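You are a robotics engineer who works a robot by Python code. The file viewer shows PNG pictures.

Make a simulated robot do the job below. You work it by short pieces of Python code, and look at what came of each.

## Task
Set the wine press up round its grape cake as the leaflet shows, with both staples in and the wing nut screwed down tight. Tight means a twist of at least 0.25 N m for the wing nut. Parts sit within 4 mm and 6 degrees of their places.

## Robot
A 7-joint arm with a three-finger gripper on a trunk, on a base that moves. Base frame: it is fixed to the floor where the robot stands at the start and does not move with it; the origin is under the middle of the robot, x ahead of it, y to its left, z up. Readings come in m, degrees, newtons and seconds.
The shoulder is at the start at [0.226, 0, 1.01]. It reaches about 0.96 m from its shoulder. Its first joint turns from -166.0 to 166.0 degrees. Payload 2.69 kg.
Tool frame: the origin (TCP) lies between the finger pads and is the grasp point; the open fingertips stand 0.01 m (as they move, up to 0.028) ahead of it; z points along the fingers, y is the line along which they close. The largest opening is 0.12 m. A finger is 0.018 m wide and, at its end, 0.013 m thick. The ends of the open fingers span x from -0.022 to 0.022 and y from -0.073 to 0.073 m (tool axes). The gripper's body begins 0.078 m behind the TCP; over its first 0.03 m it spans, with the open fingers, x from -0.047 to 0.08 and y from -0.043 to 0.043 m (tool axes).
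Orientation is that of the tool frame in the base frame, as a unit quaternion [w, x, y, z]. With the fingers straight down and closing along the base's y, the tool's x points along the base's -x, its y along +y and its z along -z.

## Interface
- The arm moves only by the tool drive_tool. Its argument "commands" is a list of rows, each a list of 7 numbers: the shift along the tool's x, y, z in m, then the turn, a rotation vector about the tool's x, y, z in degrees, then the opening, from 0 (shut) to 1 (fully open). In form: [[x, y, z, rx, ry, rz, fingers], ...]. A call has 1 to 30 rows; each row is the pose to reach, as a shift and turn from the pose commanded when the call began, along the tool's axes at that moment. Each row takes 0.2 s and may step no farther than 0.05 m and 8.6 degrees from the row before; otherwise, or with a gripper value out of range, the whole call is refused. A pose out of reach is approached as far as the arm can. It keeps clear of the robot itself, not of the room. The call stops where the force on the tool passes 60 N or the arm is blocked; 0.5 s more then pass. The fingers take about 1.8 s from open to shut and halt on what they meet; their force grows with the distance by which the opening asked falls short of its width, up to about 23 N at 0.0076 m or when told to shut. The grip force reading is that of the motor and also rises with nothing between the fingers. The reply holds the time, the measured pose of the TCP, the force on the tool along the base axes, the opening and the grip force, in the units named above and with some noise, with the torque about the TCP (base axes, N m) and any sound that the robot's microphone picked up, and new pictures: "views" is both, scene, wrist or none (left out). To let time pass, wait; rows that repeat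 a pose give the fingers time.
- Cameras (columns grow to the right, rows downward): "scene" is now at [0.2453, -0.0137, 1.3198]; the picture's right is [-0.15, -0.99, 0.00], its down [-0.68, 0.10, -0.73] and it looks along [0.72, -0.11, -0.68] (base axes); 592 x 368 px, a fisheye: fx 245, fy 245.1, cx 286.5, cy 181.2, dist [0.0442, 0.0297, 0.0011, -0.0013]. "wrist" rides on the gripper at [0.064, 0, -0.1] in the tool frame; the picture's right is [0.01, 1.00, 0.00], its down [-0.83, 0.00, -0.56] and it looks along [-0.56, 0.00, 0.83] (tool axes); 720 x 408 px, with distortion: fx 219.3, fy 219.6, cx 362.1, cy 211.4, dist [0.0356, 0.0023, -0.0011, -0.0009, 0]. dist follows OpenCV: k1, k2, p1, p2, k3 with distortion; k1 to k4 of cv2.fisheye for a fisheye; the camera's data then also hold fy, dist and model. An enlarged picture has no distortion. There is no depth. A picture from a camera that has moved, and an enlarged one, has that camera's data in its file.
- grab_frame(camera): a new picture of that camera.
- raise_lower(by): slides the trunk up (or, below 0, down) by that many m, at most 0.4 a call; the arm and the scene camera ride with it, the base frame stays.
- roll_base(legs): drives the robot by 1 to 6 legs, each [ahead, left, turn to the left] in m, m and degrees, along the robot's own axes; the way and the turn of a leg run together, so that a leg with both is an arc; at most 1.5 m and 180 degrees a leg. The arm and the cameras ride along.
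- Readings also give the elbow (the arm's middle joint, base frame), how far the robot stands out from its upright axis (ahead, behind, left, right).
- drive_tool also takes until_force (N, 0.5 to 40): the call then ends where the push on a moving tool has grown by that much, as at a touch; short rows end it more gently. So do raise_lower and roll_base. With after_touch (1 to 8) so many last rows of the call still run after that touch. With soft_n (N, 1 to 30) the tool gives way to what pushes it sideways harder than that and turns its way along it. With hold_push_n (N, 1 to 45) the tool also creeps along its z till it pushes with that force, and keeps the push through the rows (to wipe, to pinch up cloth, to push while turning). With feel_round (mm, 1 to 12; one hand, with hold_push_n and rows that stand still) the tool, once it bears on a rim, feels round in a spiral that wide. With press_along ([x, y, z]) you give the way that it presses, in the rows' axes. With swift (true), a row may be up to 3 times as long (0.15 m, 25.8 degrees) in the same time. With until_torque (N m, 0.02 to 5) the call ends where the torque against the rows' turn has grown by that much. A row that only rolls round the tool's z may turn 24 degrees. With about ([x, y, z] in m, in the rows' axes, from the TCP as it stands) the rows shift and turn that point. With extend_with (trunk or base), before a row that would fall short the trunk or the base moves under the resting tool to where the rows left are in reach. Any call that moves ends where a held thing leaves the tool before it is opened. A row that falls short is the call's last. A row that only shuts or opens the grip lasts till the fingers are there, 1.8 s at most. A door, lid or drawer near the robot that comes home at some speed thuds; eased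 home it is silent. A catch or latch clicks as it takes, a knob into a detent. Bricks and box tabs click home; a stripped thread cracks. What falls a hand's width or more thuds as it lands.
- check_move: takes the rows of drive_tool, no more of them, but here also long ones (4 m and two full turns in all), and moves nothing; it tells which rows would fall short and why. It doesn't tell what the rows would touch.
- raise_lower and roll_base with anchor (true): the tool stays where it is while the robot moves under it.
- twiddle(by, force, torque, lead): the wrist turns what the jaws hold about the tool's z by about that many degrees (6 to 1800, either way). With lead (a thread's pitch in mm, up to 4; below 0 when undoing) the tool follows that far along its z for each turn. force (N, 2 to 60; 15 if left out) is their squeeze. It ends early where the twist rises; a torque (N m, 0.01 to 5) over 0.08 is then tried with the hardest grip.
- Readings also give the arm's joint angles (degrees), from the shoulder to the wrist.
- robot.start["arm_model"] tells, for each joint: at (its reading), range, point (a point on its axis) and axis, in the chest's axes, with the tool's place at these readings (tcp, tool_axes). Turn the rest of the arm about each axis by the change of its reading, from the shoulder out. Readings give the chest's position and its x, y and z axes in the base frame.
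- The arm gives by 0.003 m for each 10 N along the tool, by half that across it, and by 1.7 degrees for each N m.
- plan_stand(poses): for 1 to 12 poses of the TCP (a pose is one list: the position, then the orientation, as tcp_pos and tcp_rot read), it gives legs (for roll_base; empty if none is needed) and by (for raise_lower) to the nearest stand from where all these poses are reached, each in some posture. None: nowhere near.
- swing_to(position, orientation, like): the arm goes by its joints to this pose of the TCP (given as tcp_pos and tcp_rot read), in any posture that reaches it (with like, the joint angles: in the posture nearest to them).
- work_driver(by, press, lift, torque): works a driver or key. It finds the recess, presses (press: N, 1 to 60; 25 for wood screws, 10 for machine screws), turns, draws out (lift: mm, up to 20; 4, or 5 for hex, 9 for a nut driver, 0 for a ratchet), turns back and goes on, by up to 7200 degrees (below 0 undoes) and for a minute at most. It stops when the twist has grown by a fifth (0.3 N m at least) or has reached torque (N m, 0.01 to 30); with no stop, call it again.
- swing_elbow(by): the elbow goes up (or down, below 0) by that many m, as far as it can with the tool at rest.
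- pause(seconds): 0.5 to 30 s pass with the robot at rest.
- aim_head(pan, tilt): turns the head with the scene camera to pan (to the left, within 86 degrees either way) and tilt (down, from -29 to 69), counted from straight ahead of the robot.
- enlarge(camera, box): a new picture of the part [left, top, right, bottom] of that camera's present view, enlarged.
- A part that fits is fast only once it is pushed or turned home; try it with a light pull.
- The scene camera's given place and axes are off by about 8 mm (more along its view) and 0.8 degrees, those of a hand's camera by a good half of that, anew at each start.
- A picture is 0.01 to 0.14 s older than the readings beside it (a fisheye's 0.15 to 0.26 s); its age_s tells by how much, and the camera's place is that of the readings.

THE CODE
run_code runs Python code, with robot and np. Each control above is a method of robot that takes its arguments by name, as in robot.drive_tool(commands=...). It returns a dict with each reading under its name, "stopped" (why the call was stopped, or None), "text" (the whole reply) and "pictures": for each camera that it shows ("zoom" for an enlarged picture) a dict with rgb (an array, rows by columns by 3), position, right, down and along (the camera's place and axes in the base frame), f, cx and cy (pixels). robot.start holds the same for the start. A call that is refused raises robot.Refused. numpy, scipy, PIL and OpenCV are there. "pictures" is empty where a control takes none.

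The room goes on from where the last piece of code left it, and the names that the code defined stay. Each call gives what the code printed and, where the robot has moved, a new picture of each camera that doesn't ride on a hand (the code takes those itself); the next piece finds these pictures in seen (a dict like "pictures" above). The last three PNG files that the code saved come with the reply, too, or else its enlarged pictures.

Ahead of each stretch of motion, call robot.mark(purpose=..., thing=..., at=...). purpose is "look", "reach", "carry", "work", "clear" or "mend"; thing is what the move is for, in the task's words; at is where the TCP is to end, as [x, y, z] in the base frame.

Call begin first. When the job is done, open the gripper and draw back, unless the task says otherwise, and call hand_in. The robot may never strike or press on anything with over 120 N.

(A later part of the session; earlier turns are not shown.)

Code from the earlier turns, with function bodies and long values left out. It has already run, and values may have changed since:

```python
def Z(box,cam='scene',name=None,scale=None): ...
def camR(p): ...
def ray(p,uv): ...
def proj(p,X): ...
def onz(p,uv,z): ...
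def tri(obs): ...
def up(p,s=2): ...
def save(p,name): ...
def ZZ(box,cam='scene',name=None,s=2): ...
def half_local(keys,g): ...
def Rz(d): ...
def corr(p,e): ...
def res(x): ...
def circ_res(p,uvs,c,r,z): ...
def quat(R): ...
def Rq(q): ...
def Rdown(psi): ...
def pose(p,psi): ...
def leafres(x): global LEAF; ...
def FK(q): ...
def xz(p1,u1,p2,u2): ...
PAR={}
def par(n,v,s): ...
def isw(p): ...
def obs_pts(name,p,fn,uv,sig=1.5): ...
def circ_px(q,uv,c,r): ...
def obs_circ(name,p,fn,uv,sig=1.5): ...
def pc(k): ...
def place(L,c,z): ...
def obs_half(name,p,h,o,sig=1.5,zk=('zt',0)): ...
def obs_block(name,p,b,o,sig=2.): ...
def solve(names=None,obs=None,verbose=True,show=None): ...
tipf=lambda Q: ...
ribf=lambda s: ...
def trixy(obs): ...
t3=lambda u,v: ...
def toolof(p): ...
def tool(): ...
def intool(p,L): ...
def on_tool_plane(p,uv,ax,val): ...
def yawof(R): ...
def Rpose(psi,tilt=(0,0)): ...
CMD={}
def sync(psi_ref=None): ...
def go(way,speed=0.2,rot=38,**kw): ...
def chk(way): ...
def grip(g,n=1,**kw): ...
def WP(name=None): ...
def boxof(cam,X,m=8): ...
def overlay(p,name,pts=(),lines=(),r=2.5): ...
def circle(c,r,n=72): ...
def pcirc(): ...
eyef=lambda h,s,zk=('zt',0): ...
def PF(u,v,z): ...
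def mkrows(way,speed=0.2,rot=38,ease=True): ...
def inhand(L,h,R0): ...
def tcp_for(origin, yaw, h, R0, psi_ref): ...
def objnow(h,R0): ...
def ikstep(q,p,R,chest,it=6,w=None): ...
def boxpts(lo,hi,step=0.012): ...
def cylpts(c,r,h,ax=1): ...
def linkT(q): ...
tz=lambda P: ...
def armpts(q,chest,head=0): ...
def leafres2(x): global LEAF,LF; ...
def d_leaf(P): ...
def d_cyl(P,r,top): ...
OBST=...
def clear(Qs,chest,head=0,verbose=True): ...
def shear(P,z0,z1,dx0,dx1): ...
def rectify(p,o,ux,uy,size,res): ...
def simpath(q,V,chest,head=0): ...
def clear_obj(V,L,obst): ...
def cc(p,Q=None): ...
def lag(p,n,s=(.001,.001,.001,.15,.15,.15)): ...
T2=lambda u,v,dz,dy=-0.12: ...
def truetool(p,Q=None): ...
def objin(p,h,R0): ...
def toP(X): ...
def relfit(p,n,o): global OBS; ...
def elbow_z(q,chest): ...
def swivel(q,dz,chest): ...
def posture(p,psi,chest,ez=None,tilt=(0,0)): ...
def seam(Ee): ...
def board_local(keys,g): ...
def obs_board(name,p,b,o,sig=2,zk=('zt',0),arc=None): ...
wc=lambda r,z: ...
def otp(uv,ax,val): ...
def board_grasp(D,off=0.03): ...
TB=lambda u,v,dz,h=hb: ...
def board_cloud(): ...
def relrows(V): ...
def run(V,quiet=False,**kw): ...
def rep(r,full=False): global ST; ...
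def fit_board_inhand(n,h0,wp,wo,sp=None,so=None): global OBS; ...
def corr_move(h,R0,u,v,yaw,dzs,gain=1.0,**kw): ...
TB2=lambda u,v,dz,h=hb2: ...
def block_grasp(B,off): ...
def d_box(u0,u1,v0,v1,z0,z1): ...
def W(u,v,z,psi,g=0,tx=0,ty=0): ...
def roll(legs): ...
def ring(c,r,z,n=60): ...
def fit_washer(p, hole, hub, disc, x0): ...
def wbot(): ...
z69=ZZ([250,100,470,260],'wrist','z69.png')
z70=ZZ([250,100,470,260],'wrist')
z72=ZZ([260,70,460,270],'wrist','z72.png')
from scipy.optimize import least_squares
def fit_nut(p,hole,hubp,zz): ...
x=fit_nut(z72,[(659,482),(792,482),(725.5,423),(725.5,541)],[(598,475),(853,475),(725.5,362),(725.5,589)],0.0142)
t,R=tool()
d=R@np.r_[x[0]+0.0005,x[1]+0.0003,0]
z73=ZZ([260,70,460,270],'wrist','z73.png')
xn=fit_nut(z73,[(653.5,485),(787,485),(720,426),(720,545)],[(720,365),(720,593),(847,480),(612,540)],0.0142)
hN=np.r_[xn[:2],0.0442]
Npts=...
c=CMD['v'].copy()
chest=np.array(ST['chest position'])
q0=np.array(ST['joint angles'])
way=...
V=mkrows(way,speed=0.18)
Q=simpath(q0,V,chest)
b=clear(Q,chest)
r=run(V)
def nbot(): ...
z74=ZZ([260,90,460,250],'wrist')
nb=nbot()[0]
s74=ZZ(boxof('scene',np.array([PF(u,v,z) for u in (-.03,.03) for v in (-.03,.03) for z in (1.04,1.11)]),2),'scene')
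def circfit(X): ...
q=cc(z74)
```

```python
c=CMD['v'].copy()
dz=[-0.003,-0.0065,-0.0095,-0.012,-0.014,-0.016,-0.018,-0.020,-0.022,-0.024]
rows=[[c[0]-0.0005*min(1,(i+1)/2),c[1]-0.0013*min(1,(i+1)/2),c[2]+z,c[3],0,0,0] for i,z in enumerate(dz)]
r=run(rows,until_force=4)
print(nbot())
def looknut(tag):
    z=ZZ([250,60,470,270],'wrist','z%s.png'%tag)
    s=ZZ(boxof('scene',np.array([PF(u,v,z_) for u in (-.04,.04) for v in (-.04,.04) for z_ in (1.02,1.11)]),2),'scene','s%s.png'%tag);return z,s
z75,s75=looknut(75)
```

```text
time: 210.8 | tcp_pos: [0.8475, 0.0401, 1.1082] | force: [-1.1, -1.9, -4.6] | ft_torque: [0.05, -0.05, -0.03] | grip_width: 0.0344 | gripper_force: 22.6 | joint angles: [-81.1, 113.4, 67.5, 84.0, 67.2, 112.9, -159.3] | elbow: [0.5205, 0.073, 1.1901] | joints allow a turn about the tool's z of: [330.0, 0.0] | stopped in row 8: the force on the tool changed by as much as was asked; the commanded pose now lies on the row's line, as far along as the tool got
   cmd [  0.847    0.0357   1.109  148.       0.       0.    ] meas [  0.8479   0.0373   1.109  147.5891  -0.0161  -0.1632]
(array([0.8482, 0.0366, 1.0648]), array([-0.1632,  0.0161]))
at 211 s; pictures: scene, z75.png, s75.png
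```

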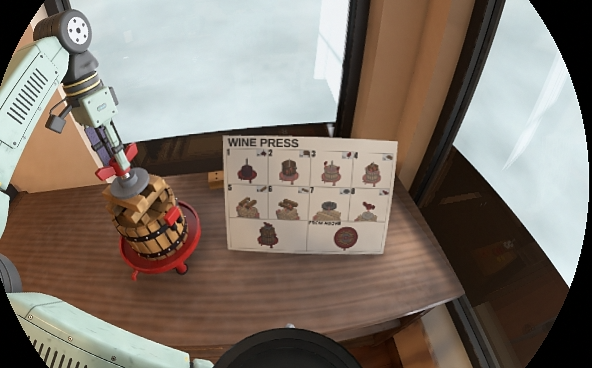

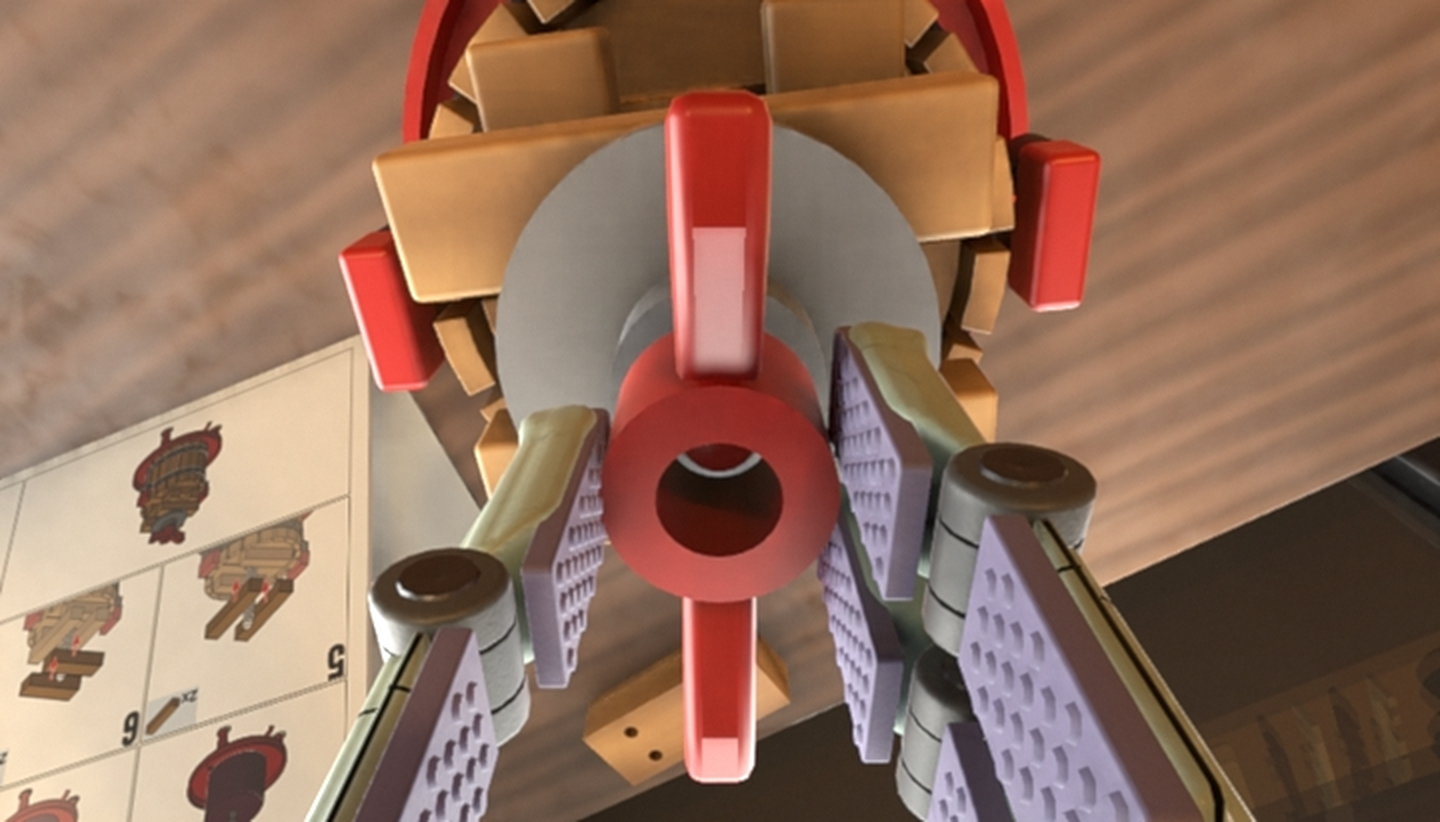

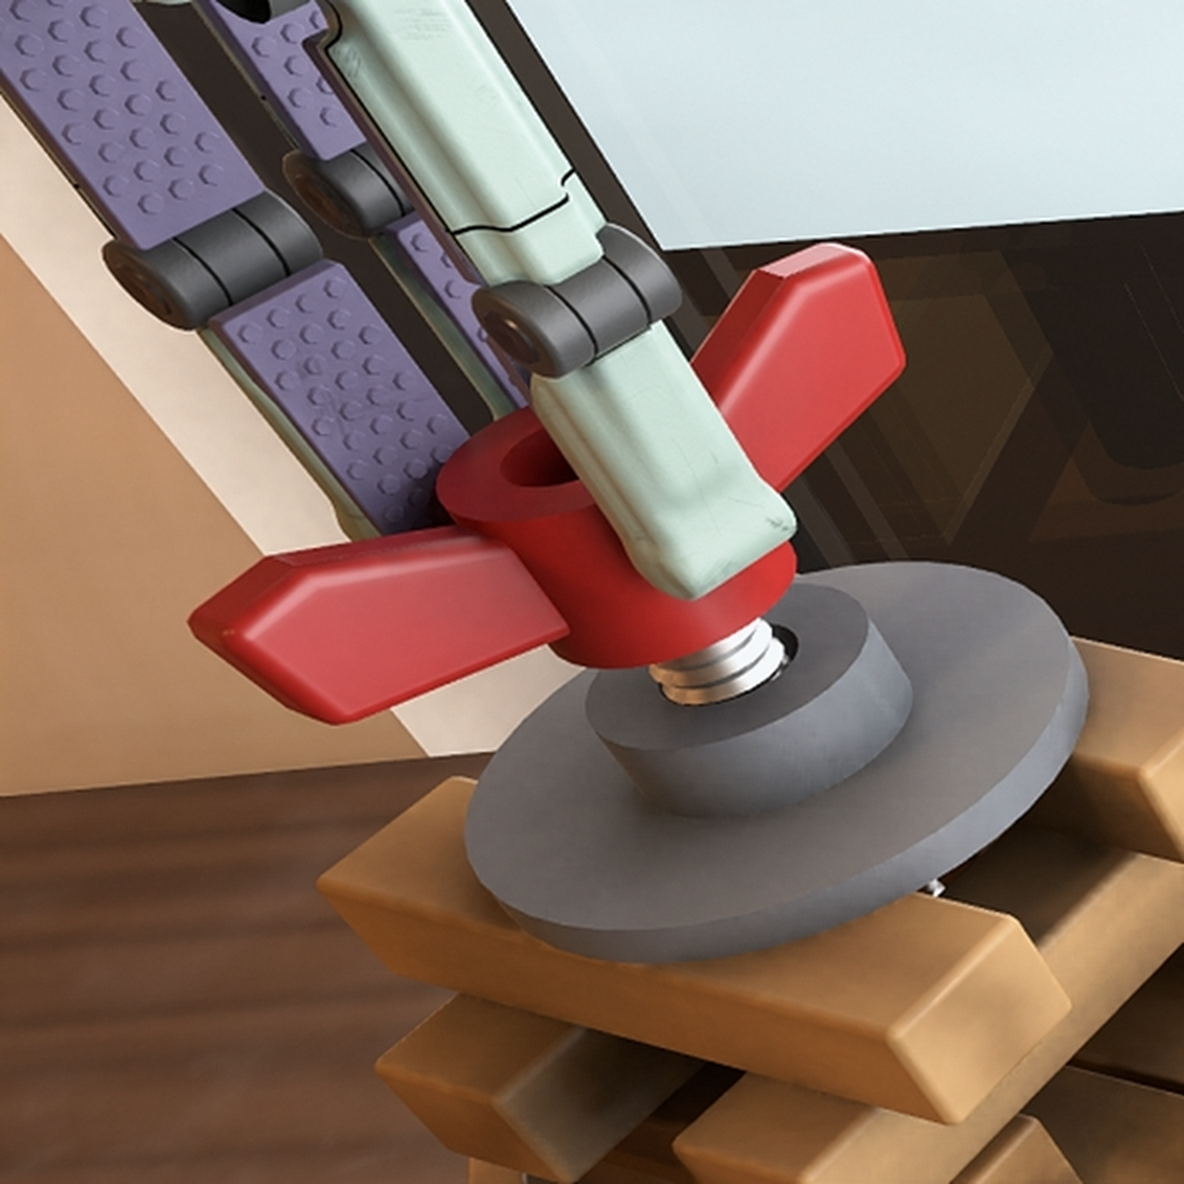

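```python
robot.mark(purpose='work',thing='wing nut',at=[0.848,0.038,1.091])
def turn(deg,step=20,tq=0.2,push=2.0):
    n=int(np.ceil(deg/step))+1;w=np.r_[.5,np.ones(n-2),.5] if n>2 else np.ones(n);a=np.cumsum(w)/w.sum()*deg
    m0=sync();kw=dict(until_torque=tq)
    if push: kw['hold_push_n']=push
    r=robot.drive_tool(commands=[[0,0,0,0,0,float(x),0] for x in a],**kw);q7a=ST['joint angles'][6];rep(r)
    est=m0[3]-(r['joint angles'][6]-q7a);m=sync(est);CMD['v'][3]+=m[3]-m0[3];CMD['v'][2]+=m[2]-m0[2];CMD['g']=0
    print('turned',m0[3]-m[3],'meas',m,nbot());return r
r=turn(322)
z76,s76=looknut(76)
```

```text
time: 214.9 | tcp_pos: [0.8468, 0.0397, 1.1044] | force: [-0.1, -0.5, -2.4] | ft_torque: [0.07, -0.04, 0.03] | grip_width: 0.0344 | gripper_force: 23.3 | joint angles: [-79.4, 109.8, 64.3, 84.0, 70.6, 116.3, 161.0] | elbow: [0.5295, 0.0772, 1.1729] | joints allow a turn about the tool's z of: [10.0, -30.0]
turned 321.67383952798053 meas [   0.848     0.0378    1.104  -174.0848   -0.1896   -0.0239] (array([0.8485, 0.0372, 1.0598]), array([-0.0239,  0.1896]))
at 215 s; pictures: scene, z76.png, s76.png
```

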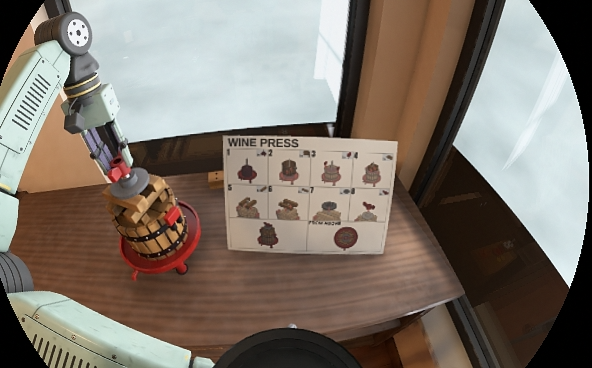

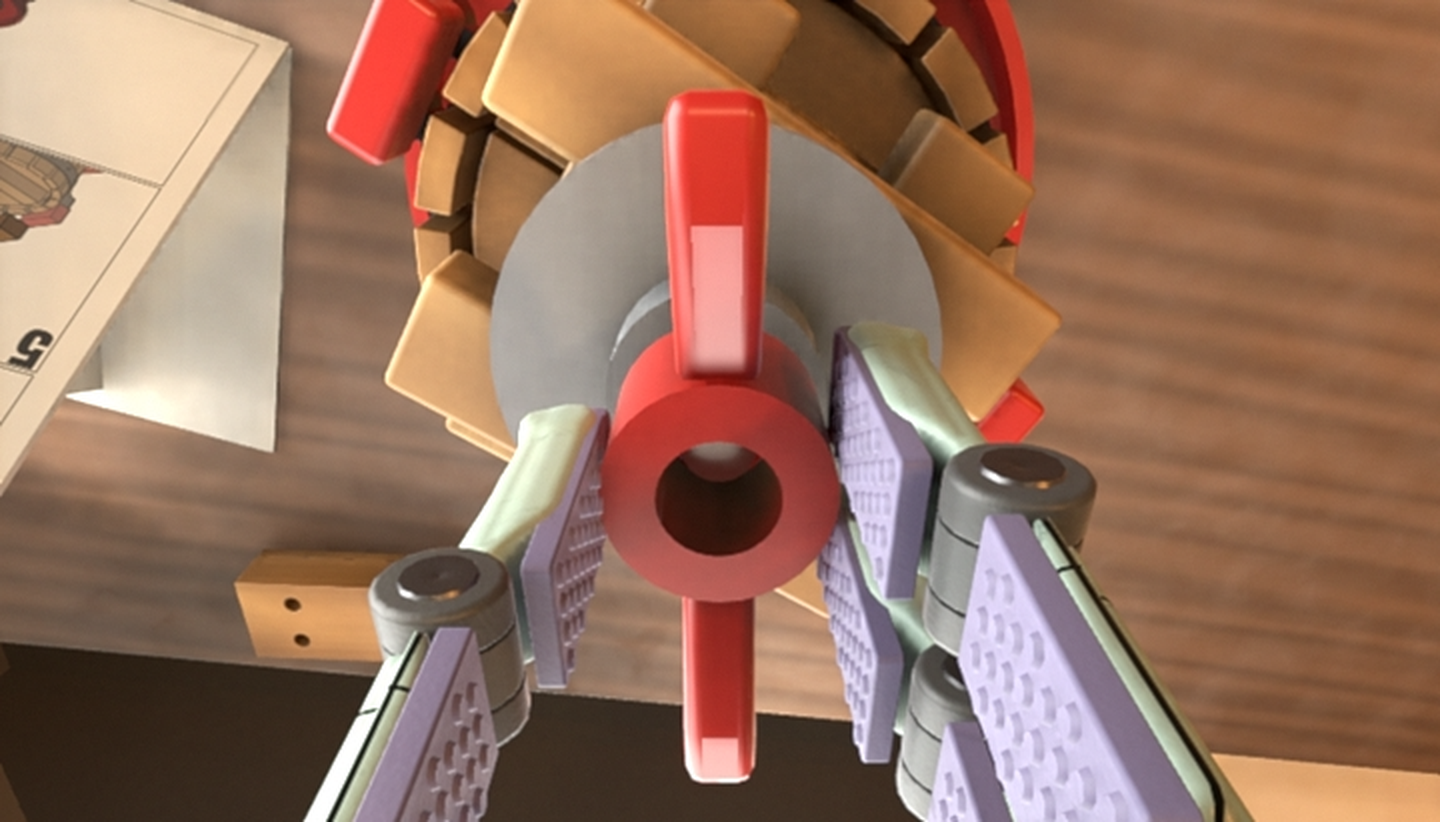

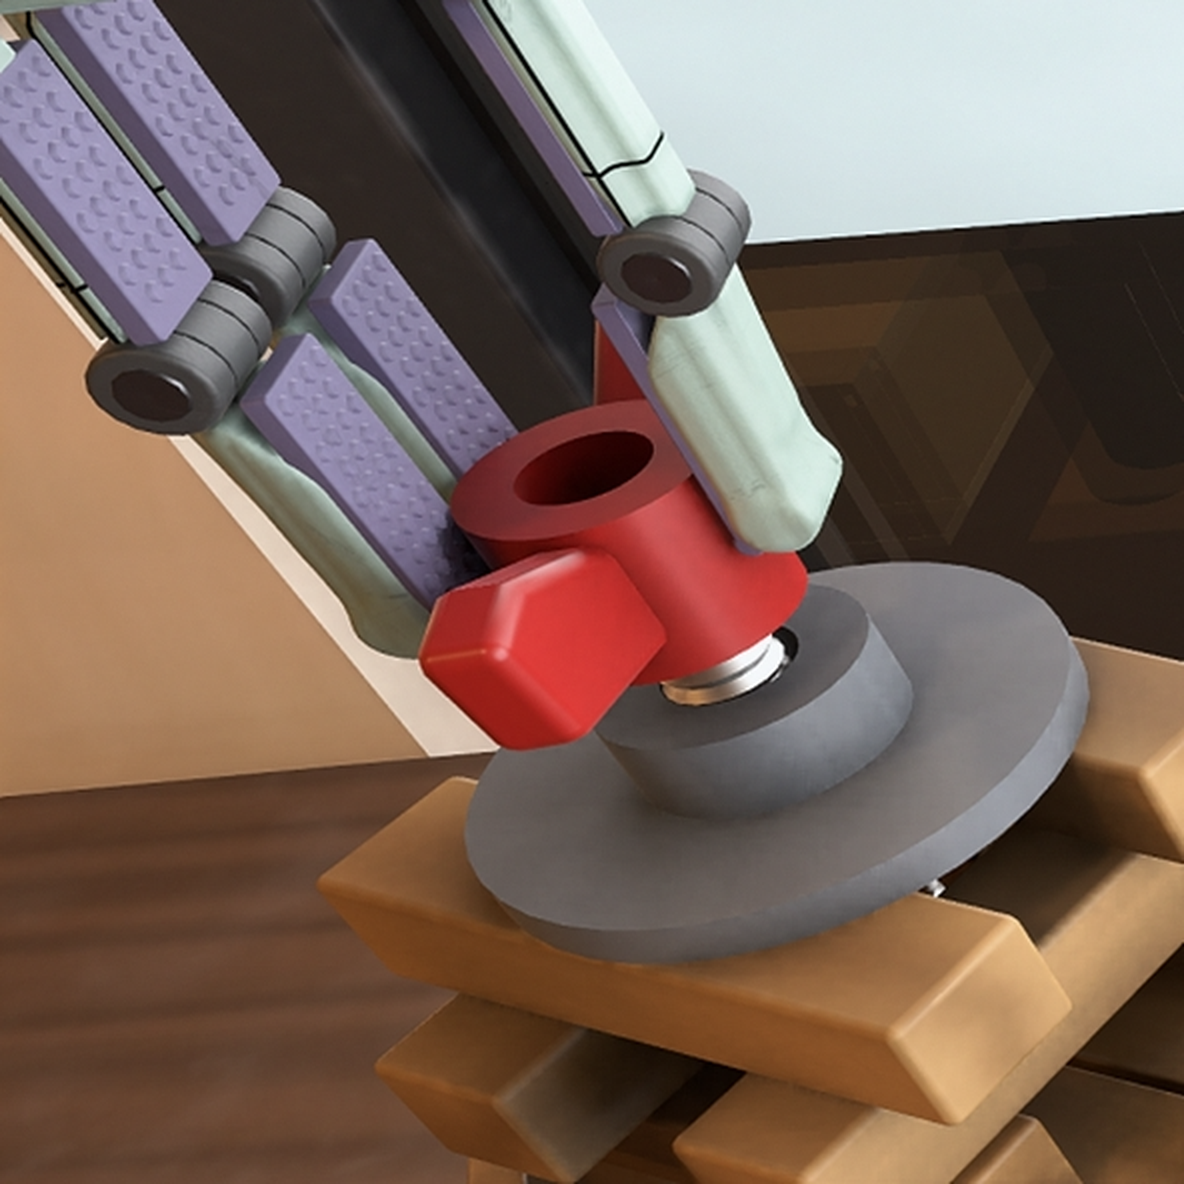

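```python
print([j['range'] for j in robot.start['arm_model']['joints']] if 'joints' in robot.start['arm_model'] else robot.start['arm_model'])
def backrows(phi,dxy=(0,0),dz=0.0):
    g=0.42;rows=[[0,0,0,0,0,0,g],[0,0,-0.016,0,0,0,g],[0,0,-0.031,0,0,-6,g]]
    span=phi-12;n=int(np.ceil(span/23.5+0.8));w=np.r_[.6,np.ones(n-2),.6]
    rows+=[[0,0,-0.031,0,0,float(-6-a),g] for a in np.cumsum(w)/w.sum()*span]
    x,y=map(float,dxy)
    rows+=[[x,y,-0.024,0,0,-phi,g],[x,y,-0.009+dz,0,0,-phi,g],[x,y,dz,0,0,-phi,g],[x,y,dz,0,0,-phi,0]]
    return rows
def back(phi,dxy=(0,0),dz=0.0):
    rows=backrows(phi,dxy,dz);k=robot.check_move(commands=rows);print(k['text']);assert 'every row' in k['text']
    m0=sync();r=robot.drive_tool(commands=rows);rep(r);m=sync(m0[3]+phi);CMD['v'][3]+=phi;CMD['v'][2]-=dz;print('meas',m)
    assert not r['stopped'];return r
r=back(200)
z77,s77=looknut(77)
```

```text
{'at': [-99.16, 95.59, 52.93, 126.4, 61.28, 115.16, 144.3], 'range': [[-164.0, 164.0], [-66.0, 124.0], [-147.0, 147.0], [2.0, 147.0], [-164.0, 164.0], [-115.0, 115.0], [-172.0, 172.0]], 'point': [[0.1, 0.0, 0.1], [0.1, 0.0, 0.0], [0.0829, 0.1061, 0.0105], [0.0711, 0.3562, 0.0563], [0.168, 0.3247, 0.1205], [0.3481, 0.1956, 0.2246], [0.3481, 0.1956, 0.1546]], 'axis': [[0.0, 0.0, -1.0], [0.9873, 0.1591, 0.0], [-0.1584, 0.9826, 0.0975], [0.5827, 0.1727, -0.7941], [0.7356, -0.5275, 0.4251], [0.583, 0.8125, -0.0006], [-0.0005, -0.0004, -1.0]], 'slides': [False, False, False, False, False, False, False], 'tcp': [0.348, 0.1955, -0.0108], 'tool_axes': [[-1.0, -0.0007, 0.0005], [-0.0007, 1.0, -0.0004], [-0.0005, -0.0004, -1.0]]}
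would fall short: row 3, 4, 5, 6, 7, 8, 9, 10, 11, 12, 13, 14, 15, 16 (row 3: the arm would meet the robot's body; short by 0.005 m and 2.0 degrees; another posture of the arm reaches the last pose; with extend_with the robot looks for a place from which the rows are in reach)
Traceback (most recent call last):
  File "code128", line 13, in <module>
    r=back(200)
  File "code128", line 10, in back
    rows=backrows(phi,dxy,dz);k=robot.check_move(commands=rows);print(k['text']);assert 'every row' in k['text']
                                                                                        ^^^^^^^^^^^^^^^^^^^^^^^^
AssertionError
at 215 s; pictures: scene
```

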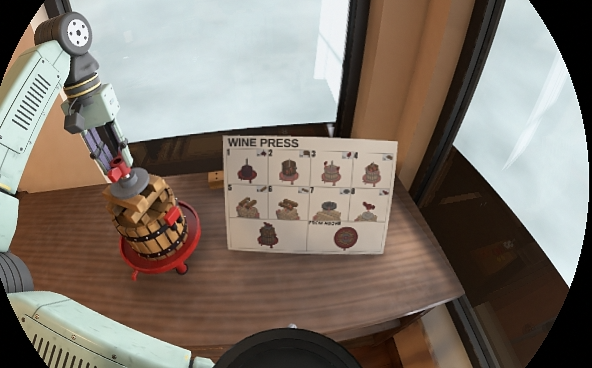

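```python
def backrows(phi,lift=0.031,gw=0.42,dxy=(0,0),dz=0.0):
    g=0.42;rows=[[0,0,0,0,0,0,gw],[0,0,-lift*.55,0,0,0,gw],[0,0,-lift,0,0,-6,gw]]
    span=phi-12;n=int(np.ceil(span/23.5+0.8));w=np.r_[.6,np.ones(n-2),.6]
    rows+=[[0,0,-lift,0,0,float(-6-a),gw] for a in np.cumsum(w)/w.sum()*span]
    x,y=map(float,dxy)
    rows+=[[x,y,-lift*.78,0,0,-phi,(gw+g)/2],[x,y,-lift*.3+dz,0,0,-phi,g],[x,y,dz,0,0,-phi,g],[x,y,dz,0,0,-phi,0]]
    return rows
for lift in (0.0,0.012,0.018,0.022,0.025):
    print(lift,robot.check_move(commands=backrows(200,lift,0.8))['text'])
```

```text
0.0 every row is in reach
0.012 every row is in reach
0.018 every row is in reach
0.022 every row is in reach
0.025 would fall short: row 8, 9, 11, 12 (row 8: the arm would meet the robot's body; short by 0.0 m and 16.0 degrees; another posture of the arm reaches the last pose; with extend_with the robot looks for a place from which the rows are in reach)
at 215 s; pictures: scene
```

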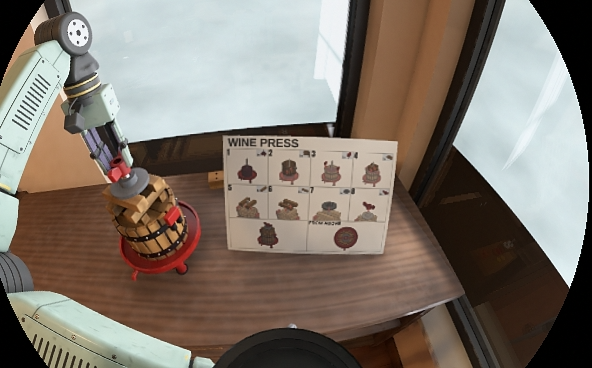

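```python
def back(phi,lift=0.031,gw=0.42,dxy=(0,0),dz=0.0):
    rows=backrows(phi,lift,gw,dxy,dz);k=robot.check_move(commands=rows);print(k['text']);assert 'every row' in k['text']
    m0=sync();r=robot.drive_tool(commands=rows);rep(r);m=sync(m0[3]+phi);CMD['v'][3]+=phi;CMD['v'][2]-=dz;print('meas',m)
    assert not r['stopped'];return r
r=back(198,0.019,0.88)
z77,s77=looknut(77)
```

```text
every row is in reach
time: 220.0 | tcp_pos: [0.8468, 0.0392, 1.1049] | force: [-1.3, -0.4, -0.2] | ft_torque: [-0.05, 0.0, 0.01] | grip_width: 0.035 | gripper_force: 23.0 | joint angles: [-80.9, 112.1, 66.6, 84.4, 68.2, 113.5, -36.2] | elbow: [0.5221, 0.0783, 1.1849] | joints allow a turn about the tool's z of: [200.0, -20.0]
meas [ 0.8483  0.04    1.1049 24.0491 -0.0977 -0.1184]
at 220 s; pictures: scene, z77.png, s77.png
```

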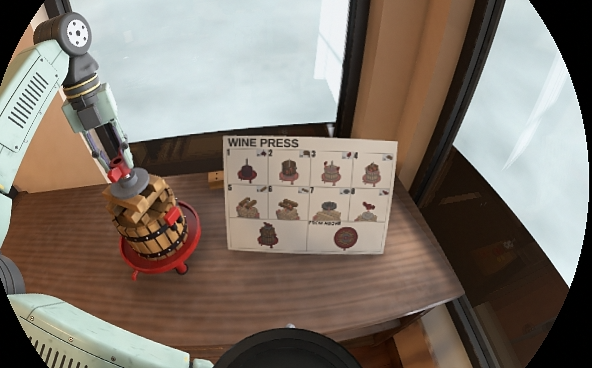

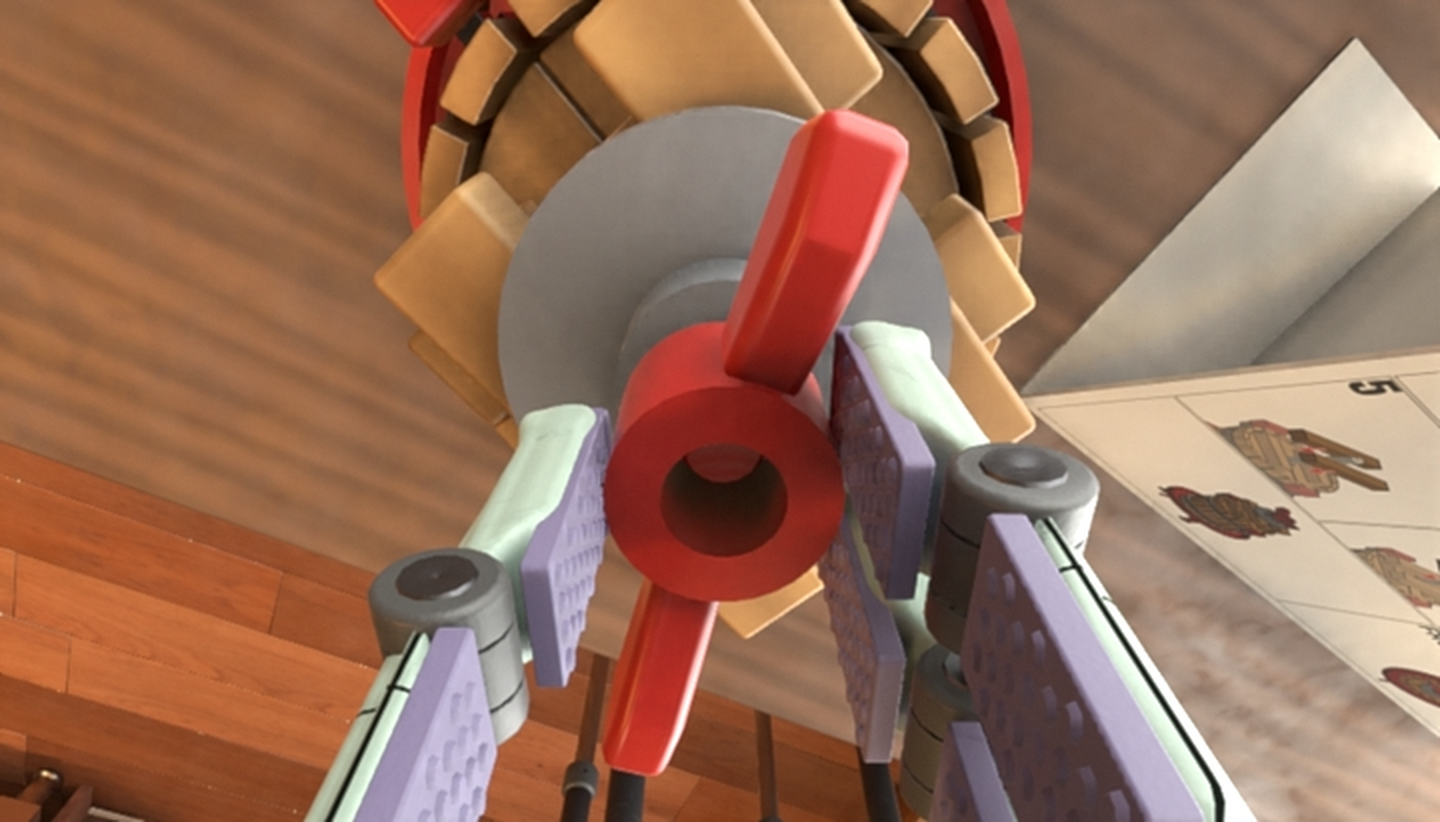

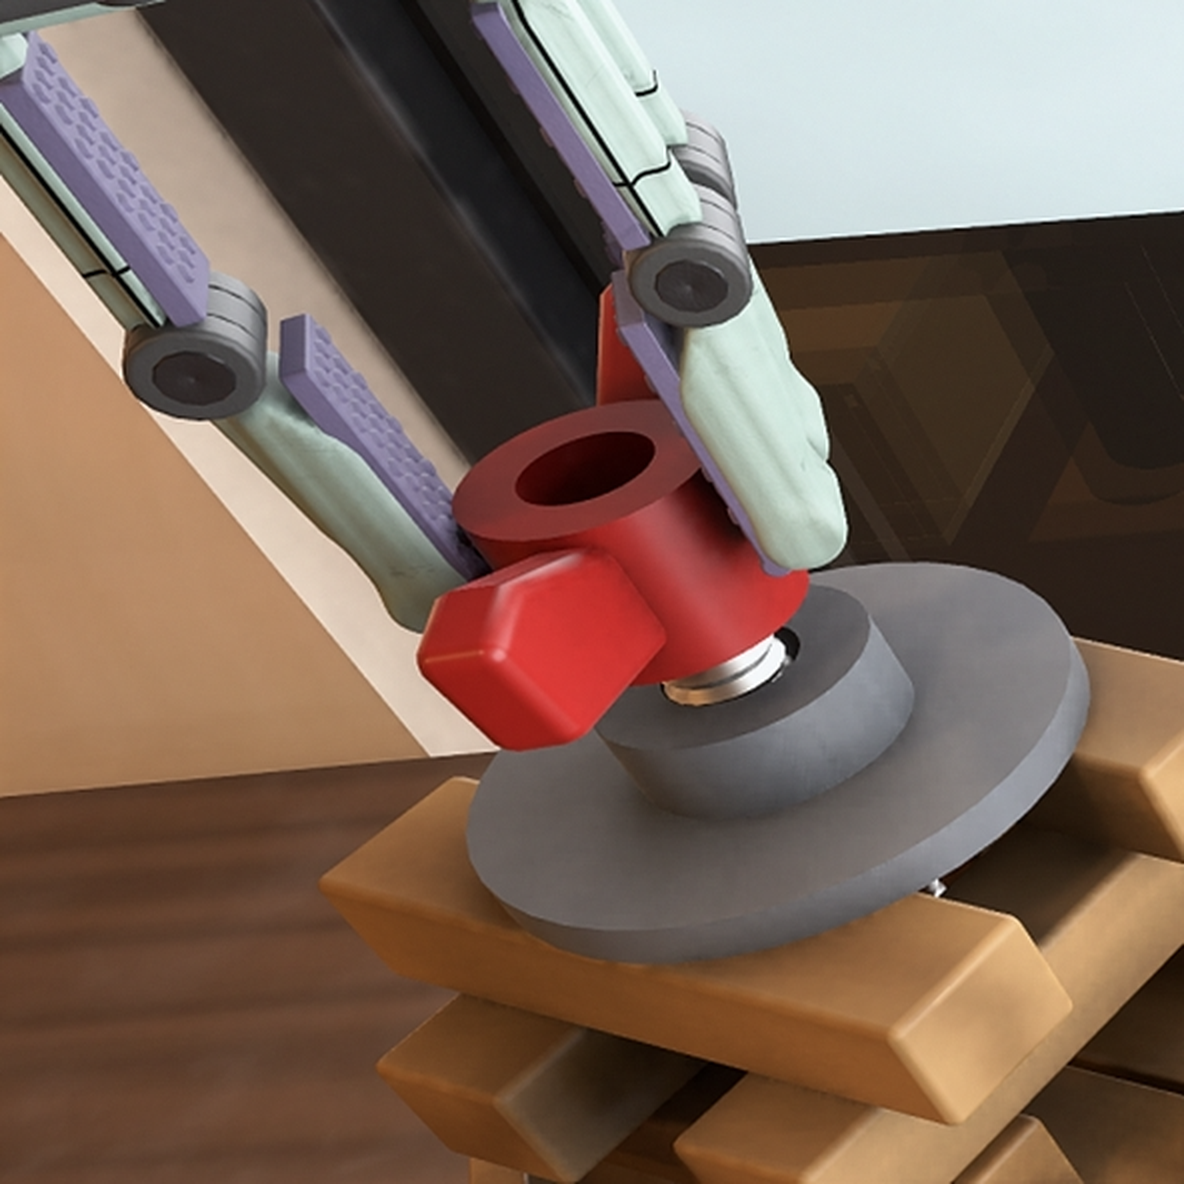

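```python
r=turn(199);assert not r['stopped']
r=back(324,0.021,0.84)
assert 0.033<r['grip_width']<0.0365 and np.linalg.norm(r['force'][:2])<6
r=turn(324)
z78,s78=looknut(78)
```

```text
time: 222.7 | tcp_pos: [0.8481, 0.0392, 1.1026] | force: [1.7, -2.7, 2.7] | ft_torque: [-0.01, -0.09, 0.02] | grip_width: 0.035 | gripper_force: 22.8 | joint angles: [-79.6, 109.0, 63.8, 84.6, 71.0, 116.2, 161.8] | elbow: [0.5301, 0.0807, 1.166] | joints allow a turn about the tool's z of: [10.0, -40.0]
turned 199.31122599117512 meas [   0.8479    0.0384    1.1022 -175.2621   -0.497    -0.366 ] (array([0.8487, 0.0375, 1.058 ]), array([-0.366,  0.497]))
every row is in reach
time: 229.2 | tcp_pos: [0.847, 0.0394, 1.1027] | force: [-2.3, -2.3, 0.7] | ft_torque: [-0.05, 0.03, 0.06] | grip_width: 0.035 | gripper_force: 22.9 | joint angles: [-81.8, 113.6, 68.5, 84.7, 66.3, 111.7, -160.6] | elbow: [0.5192, 0.0751, 1.1945] | joints allow a turn about the tool's z of: [330.0, 0.0]
meas [  0.8451   0.0378   1.1017 149.147   -0.4035  -0.1728]
time: 233.3 | tcp_pos: [0.8474, 0.0397, 1.0986] | force: [2.0, -0.8, 2.1] | ft_torque: [-0.01, 0.01, 0.05] | grip_width: 0.035 | gripper_force: 23.4 | joint angles: [-79.5, 108.4, 63.6, 85.2, 71.6, 116.3, 161.3] | elbow: [0.5314, 0.0807, 1.1634] | joints allow a turn about the tool's z of: [10.0, -40.0]
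turned 324.3618454110606 meas [   0.8479    0.0381    1.0975 -175.2149   -0.1653   -0.3372] (array([0.8486, 0.0375, 1.0533]), array([-0.3372,  0.1653]))
at 233 s; pictures: scene, z78.png, s78.png
```

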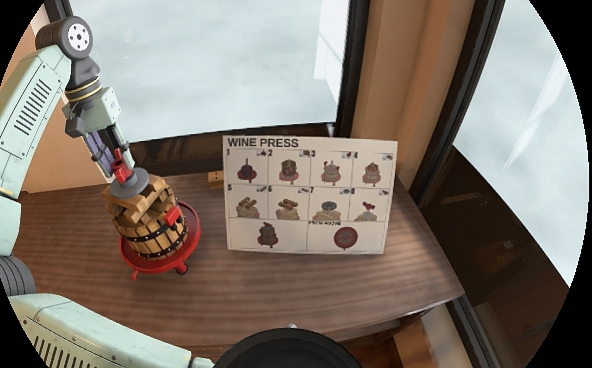

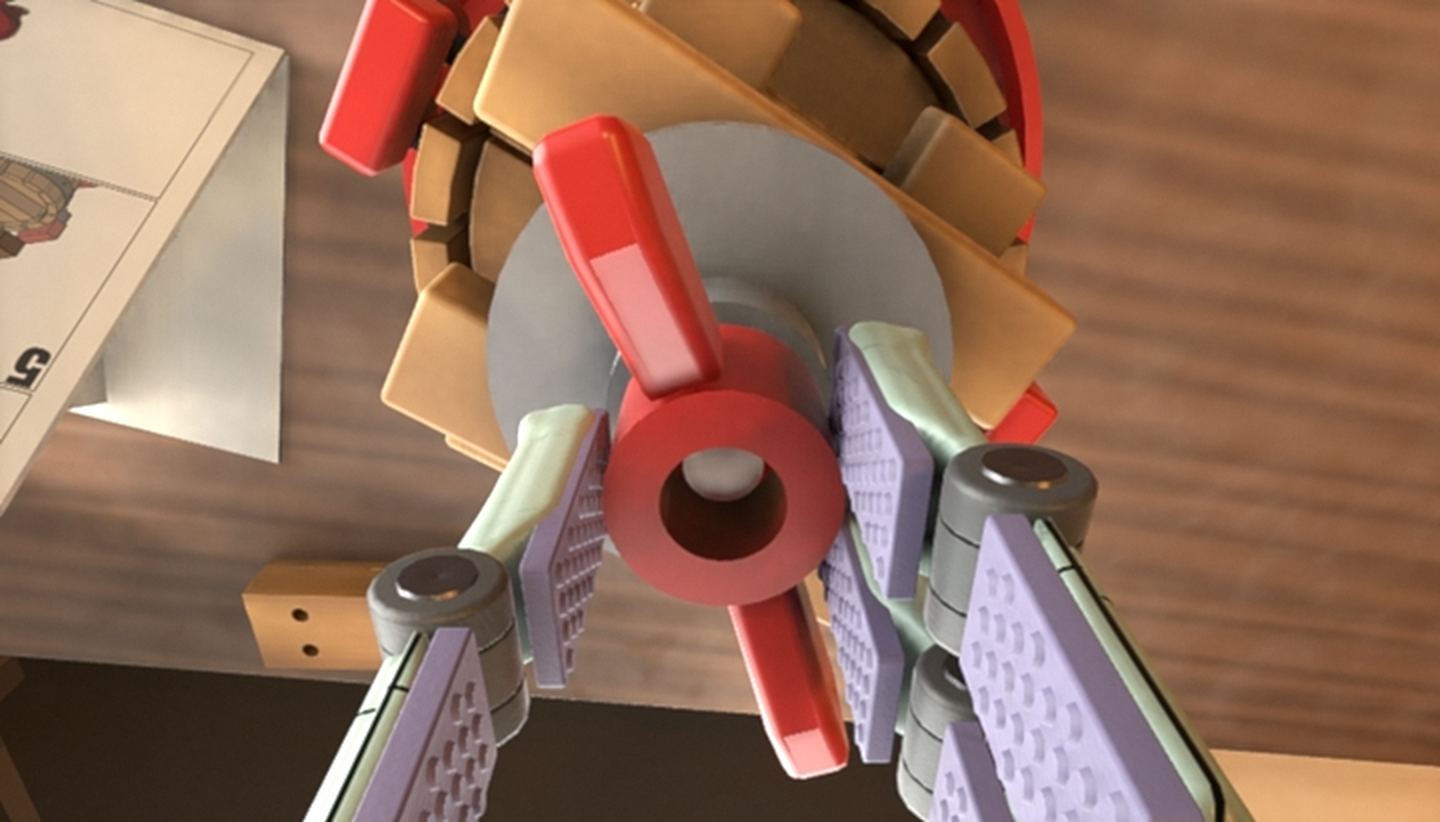

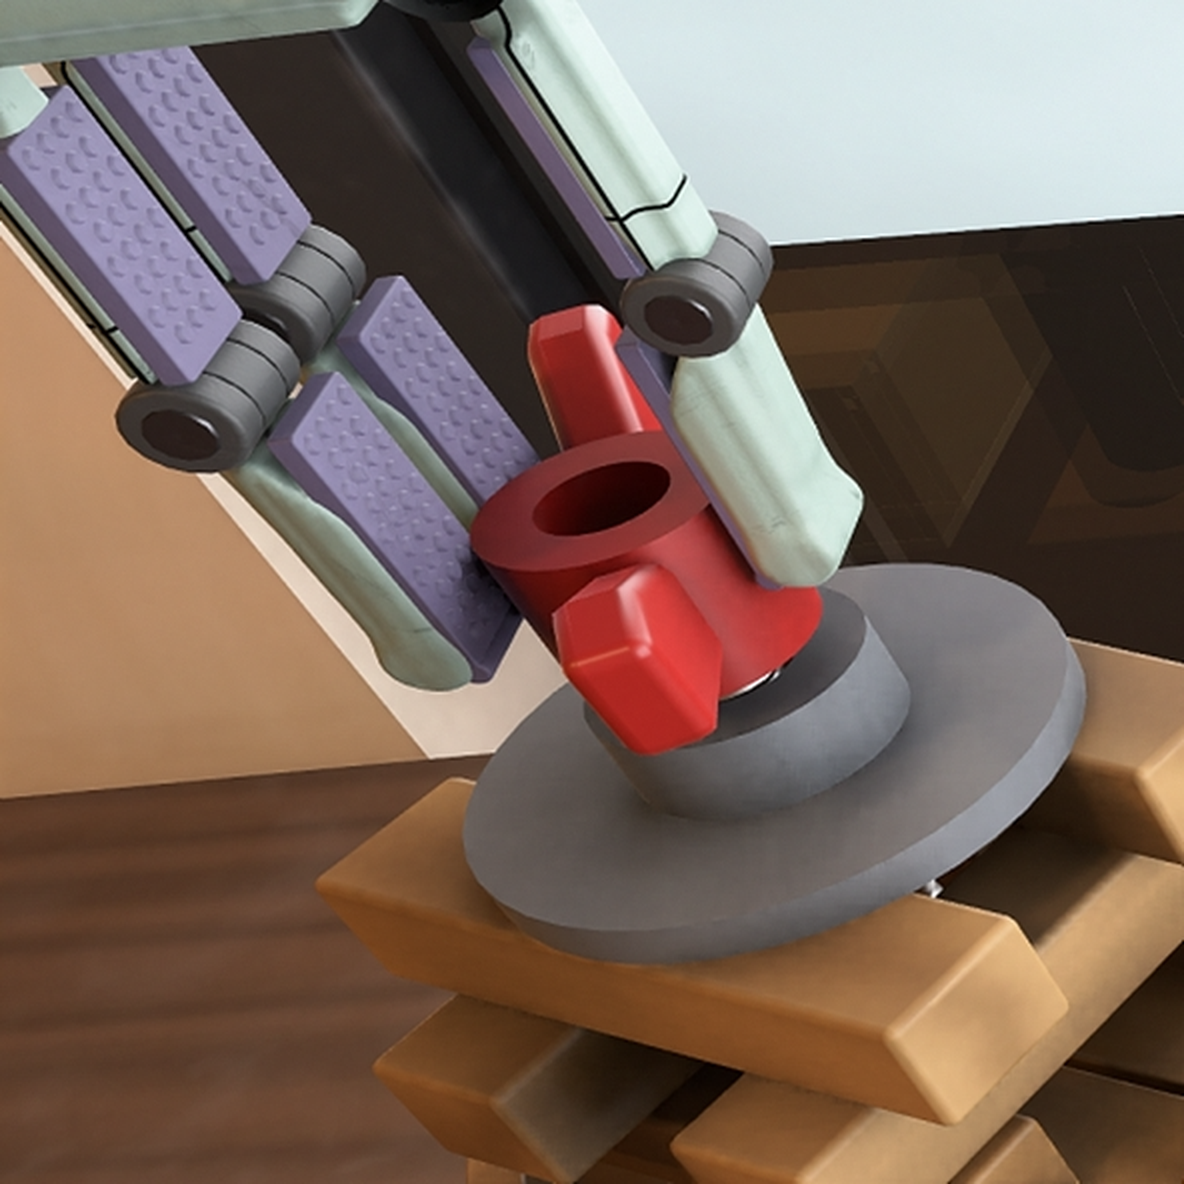

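```python
r=back(216,0.026,0.66,dz=-0.0005)
assert 0.033<r['grip_width']<0.0365 and np.linalg.norm(r['force'][:2])<6
r=turn(216)
s79=ZZ(boxof('scene',np.array([PF(u,v,z_) for u in (-.02,.02) for v in (-.02,.02) for z_ in (1.04,1.09)]),2),'scene','s79.png')
```

```text
every row is in reach
time: 238.2 | tcp_pos: [0.8462, 0.0393, 1.0986] | force: [-1.0, 0.1, 0.0] | ft_torque: [0.02, 0.0, -0.05] | grip_width: 0.035 | gripper_force: 22.8 | joint angles: [-82.0, 113.4, 68.8, 85.3, 66.4, 111.2, -52.5] | elbow: [0.5135, 0.0742, 1.1923] | joints allow a turn about the tool's z of: [220.0, -10.0]
meas [ 0.8468  0.0386  1.098  40.7421 -0.3143  0.0054]
time: 241.0 | tcp_pos: [0.8473, 0.0378, 1.0952] | force: [4.0, -0.2, -0.1] | ft_torque: [0.02, -0.06, 0.08] | grip_width: 0.035 | gripper_force: 23.0 | joint angles: [-79.7, 108.1, 63.7, 85.6, 71.8, 116.1, 161.2] | elbow: [0.5327, 0.0853, 1.1609] | joints allow a turn about the tool's z of: [10.0, -50.0]
turned 215.9810284767371 meas [   0.8485    0.0381    1.095  -175.239    -0.2436   -0.3135] (array([0.8493, 0.0374, 1.0508]), array([-0.3135,  0.2436]))
at 241 s; pictures: scene, s79.png
```

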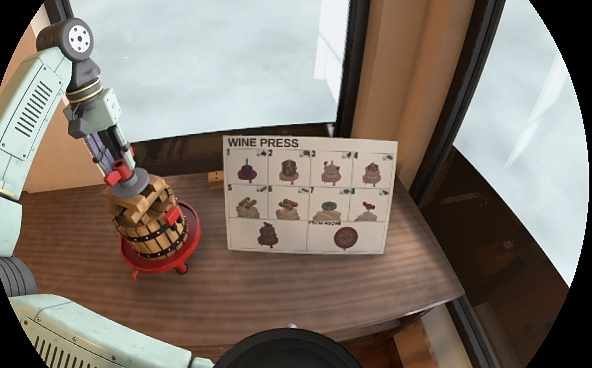

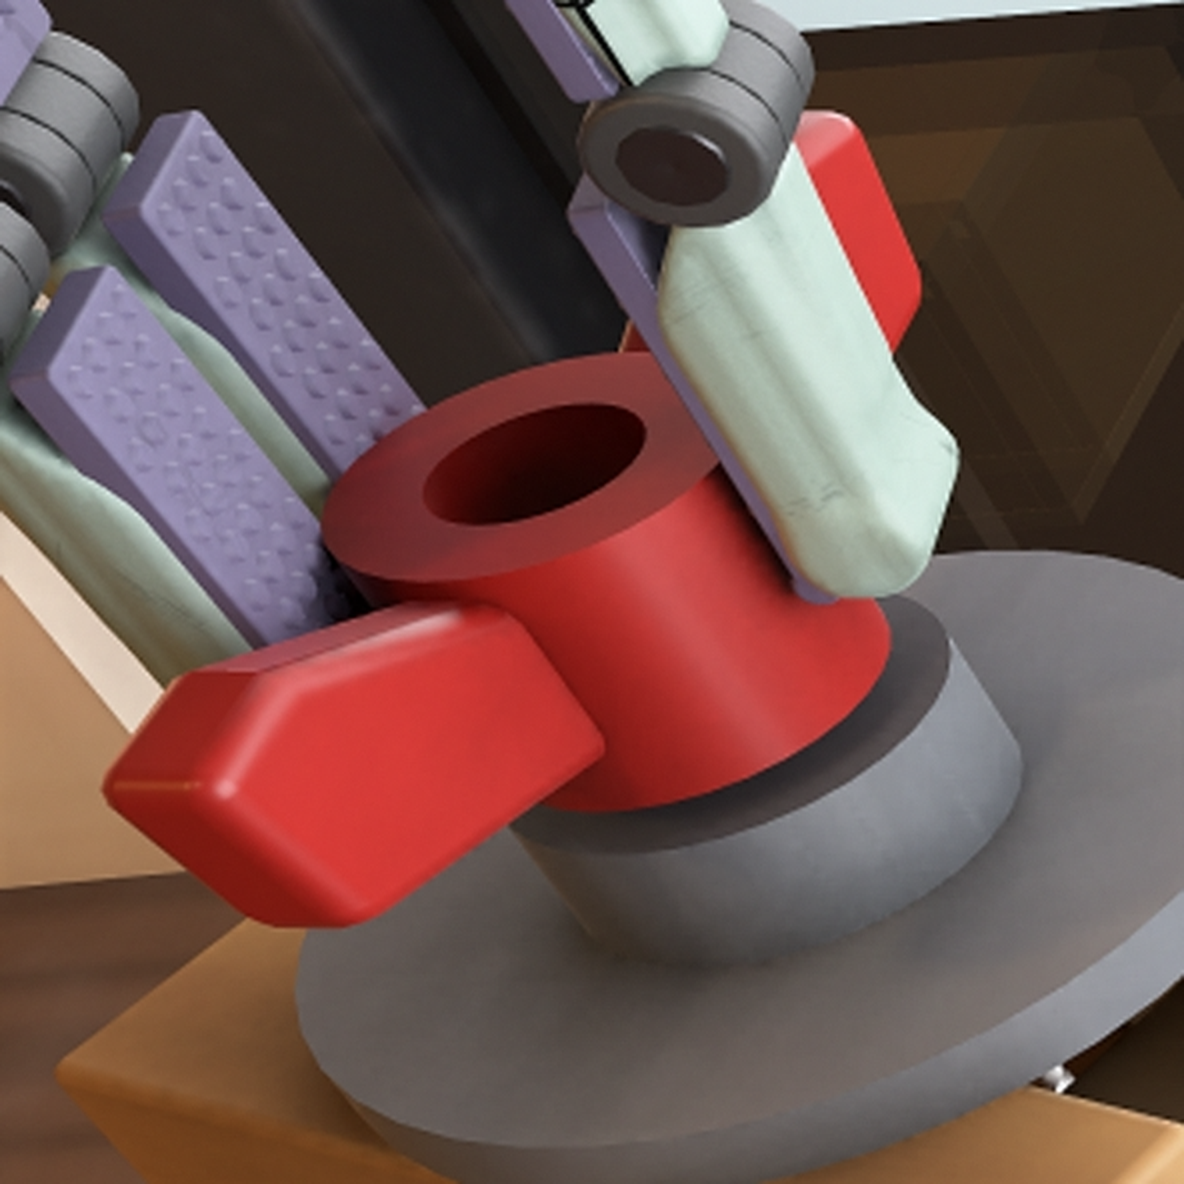

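```python
q=cc(s79)
def res(x):
    cx,cy,zn=x[:3];out=[]
    for uv,c0,rr,z in (([(545,806),(610,811),(720,790),(820,738),(875,681),(891,640)],(cx,cy),.018,zn),([(322,520),(430,582),(560,563),(680,503),(630,351),(450,398)],(cx,cy),.018,zn+.03),([(423,495),(647,428),(590,403),(480,524)],(cx,cy),.0094,zn+.03),([(515,832),(620,853),(760,826),(880,756),(935,698),(949,650)],(cx+.001,cy-.0004),.021,1.047)):
        X=onz(q,uv,z);out+=list(np.linalg.norm(X[:,:2]-c0,axis=1)-rr)
    return np.array(out)*1e3
s=least_squares(res,[.8487,.0392,1.051]);print(s.x,np.round(s.fun,1),(s.x[2]-1.047)/0.004*360)
```

```text
[0.8502 0.0403 1.0511] [ 0.1  0.   0.3  0.1 -0.2 -0.   0.2 -0.1  0.6  0.5  0.4  0.4  0.3  0.2  0.4 -0.2  0.1 -0.1  0.3 -0.3 -0.1 -0. ] 369.6224030656059
at 241 s; pictures: none, as the robot has not moved
```

```python
def turn_rows(a,tq=0.2,push=2.0):
    m0=sync();kw={}
    if tq: kw['until_torque']=tq
    if push: kw['hold_push_n']=push
    r=robot.drive_tool(commands=[[0,0,0,0,0,float(x),0] for x in a],**kw);q7a=ST['joint angles'][6];rep(r)
    est=m0[3]-(r['joint angles'][6]-q7a);m=sync(est);CMD['v'][3]+=m[3]-m0[3];CMD['v'][2]+=m[2]-m0[2];CMD['g']=0
    print('turned',m0[3]-m[3],'meas',m,nbot());return r
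r=back(324,0.028,0.55)
assert 0.033<r['grip_width']<0.0365 and np.linalg.norm(r['force'][:2])<6
a=np.cumsum([10]+[20]*12+[16,12,10,8,8,8,7,5]);print(a[-1])
r=turn_rows(a,0.2)
z80,s80=looknut(80)
```

```text
every row is in reach
time: 246.9 | tcp_pos: [0.8472, 0.039, 1.0961] | force: [0.1, 2.2, 0.3] | ft_torque: [0.0, -0.02, 0.04] | grip_width: 0.035 | gripper_force: 22.9 | joint angles: [-82.1, 113.0, 68.7, 85.9, 66.8, 111.1, -160.9] | elbow: [0.516, 0.0761, 1.1897] | joints allow a turn about the tool's z of: [330.0, -10.0]
meas [  0.8469   0.038    1.095  148.983   -0.0651  -0.1613]
324
time: 251.5 | tcp_pos: [0.847, 0.0383, 1.0914] | force: [4.0, 2.0, 2.5] | ft_torque: [-0.06, -0.14, 0.05] | grip_width: 0.035 | gripper_force: 23.1 | joint angles: [-79.7, 107.3, 63.3, 86.4, 72.4, 116.1, 160.2] | elbow: [0.5298, 0.0861, 1.1576] | joints allow a turn about the tool's z of: [10.0, -50.0]
turned 323.543776807713 meas [   0.8469    0.0384    1.0927 -174.5608   -0.2021   -0.3663] (array([0.8476, 0.0377, 1.0485]), array([-0.3663,  0.202 ]))
at 251 s; pictures: scene, z80.png, s80.png
```

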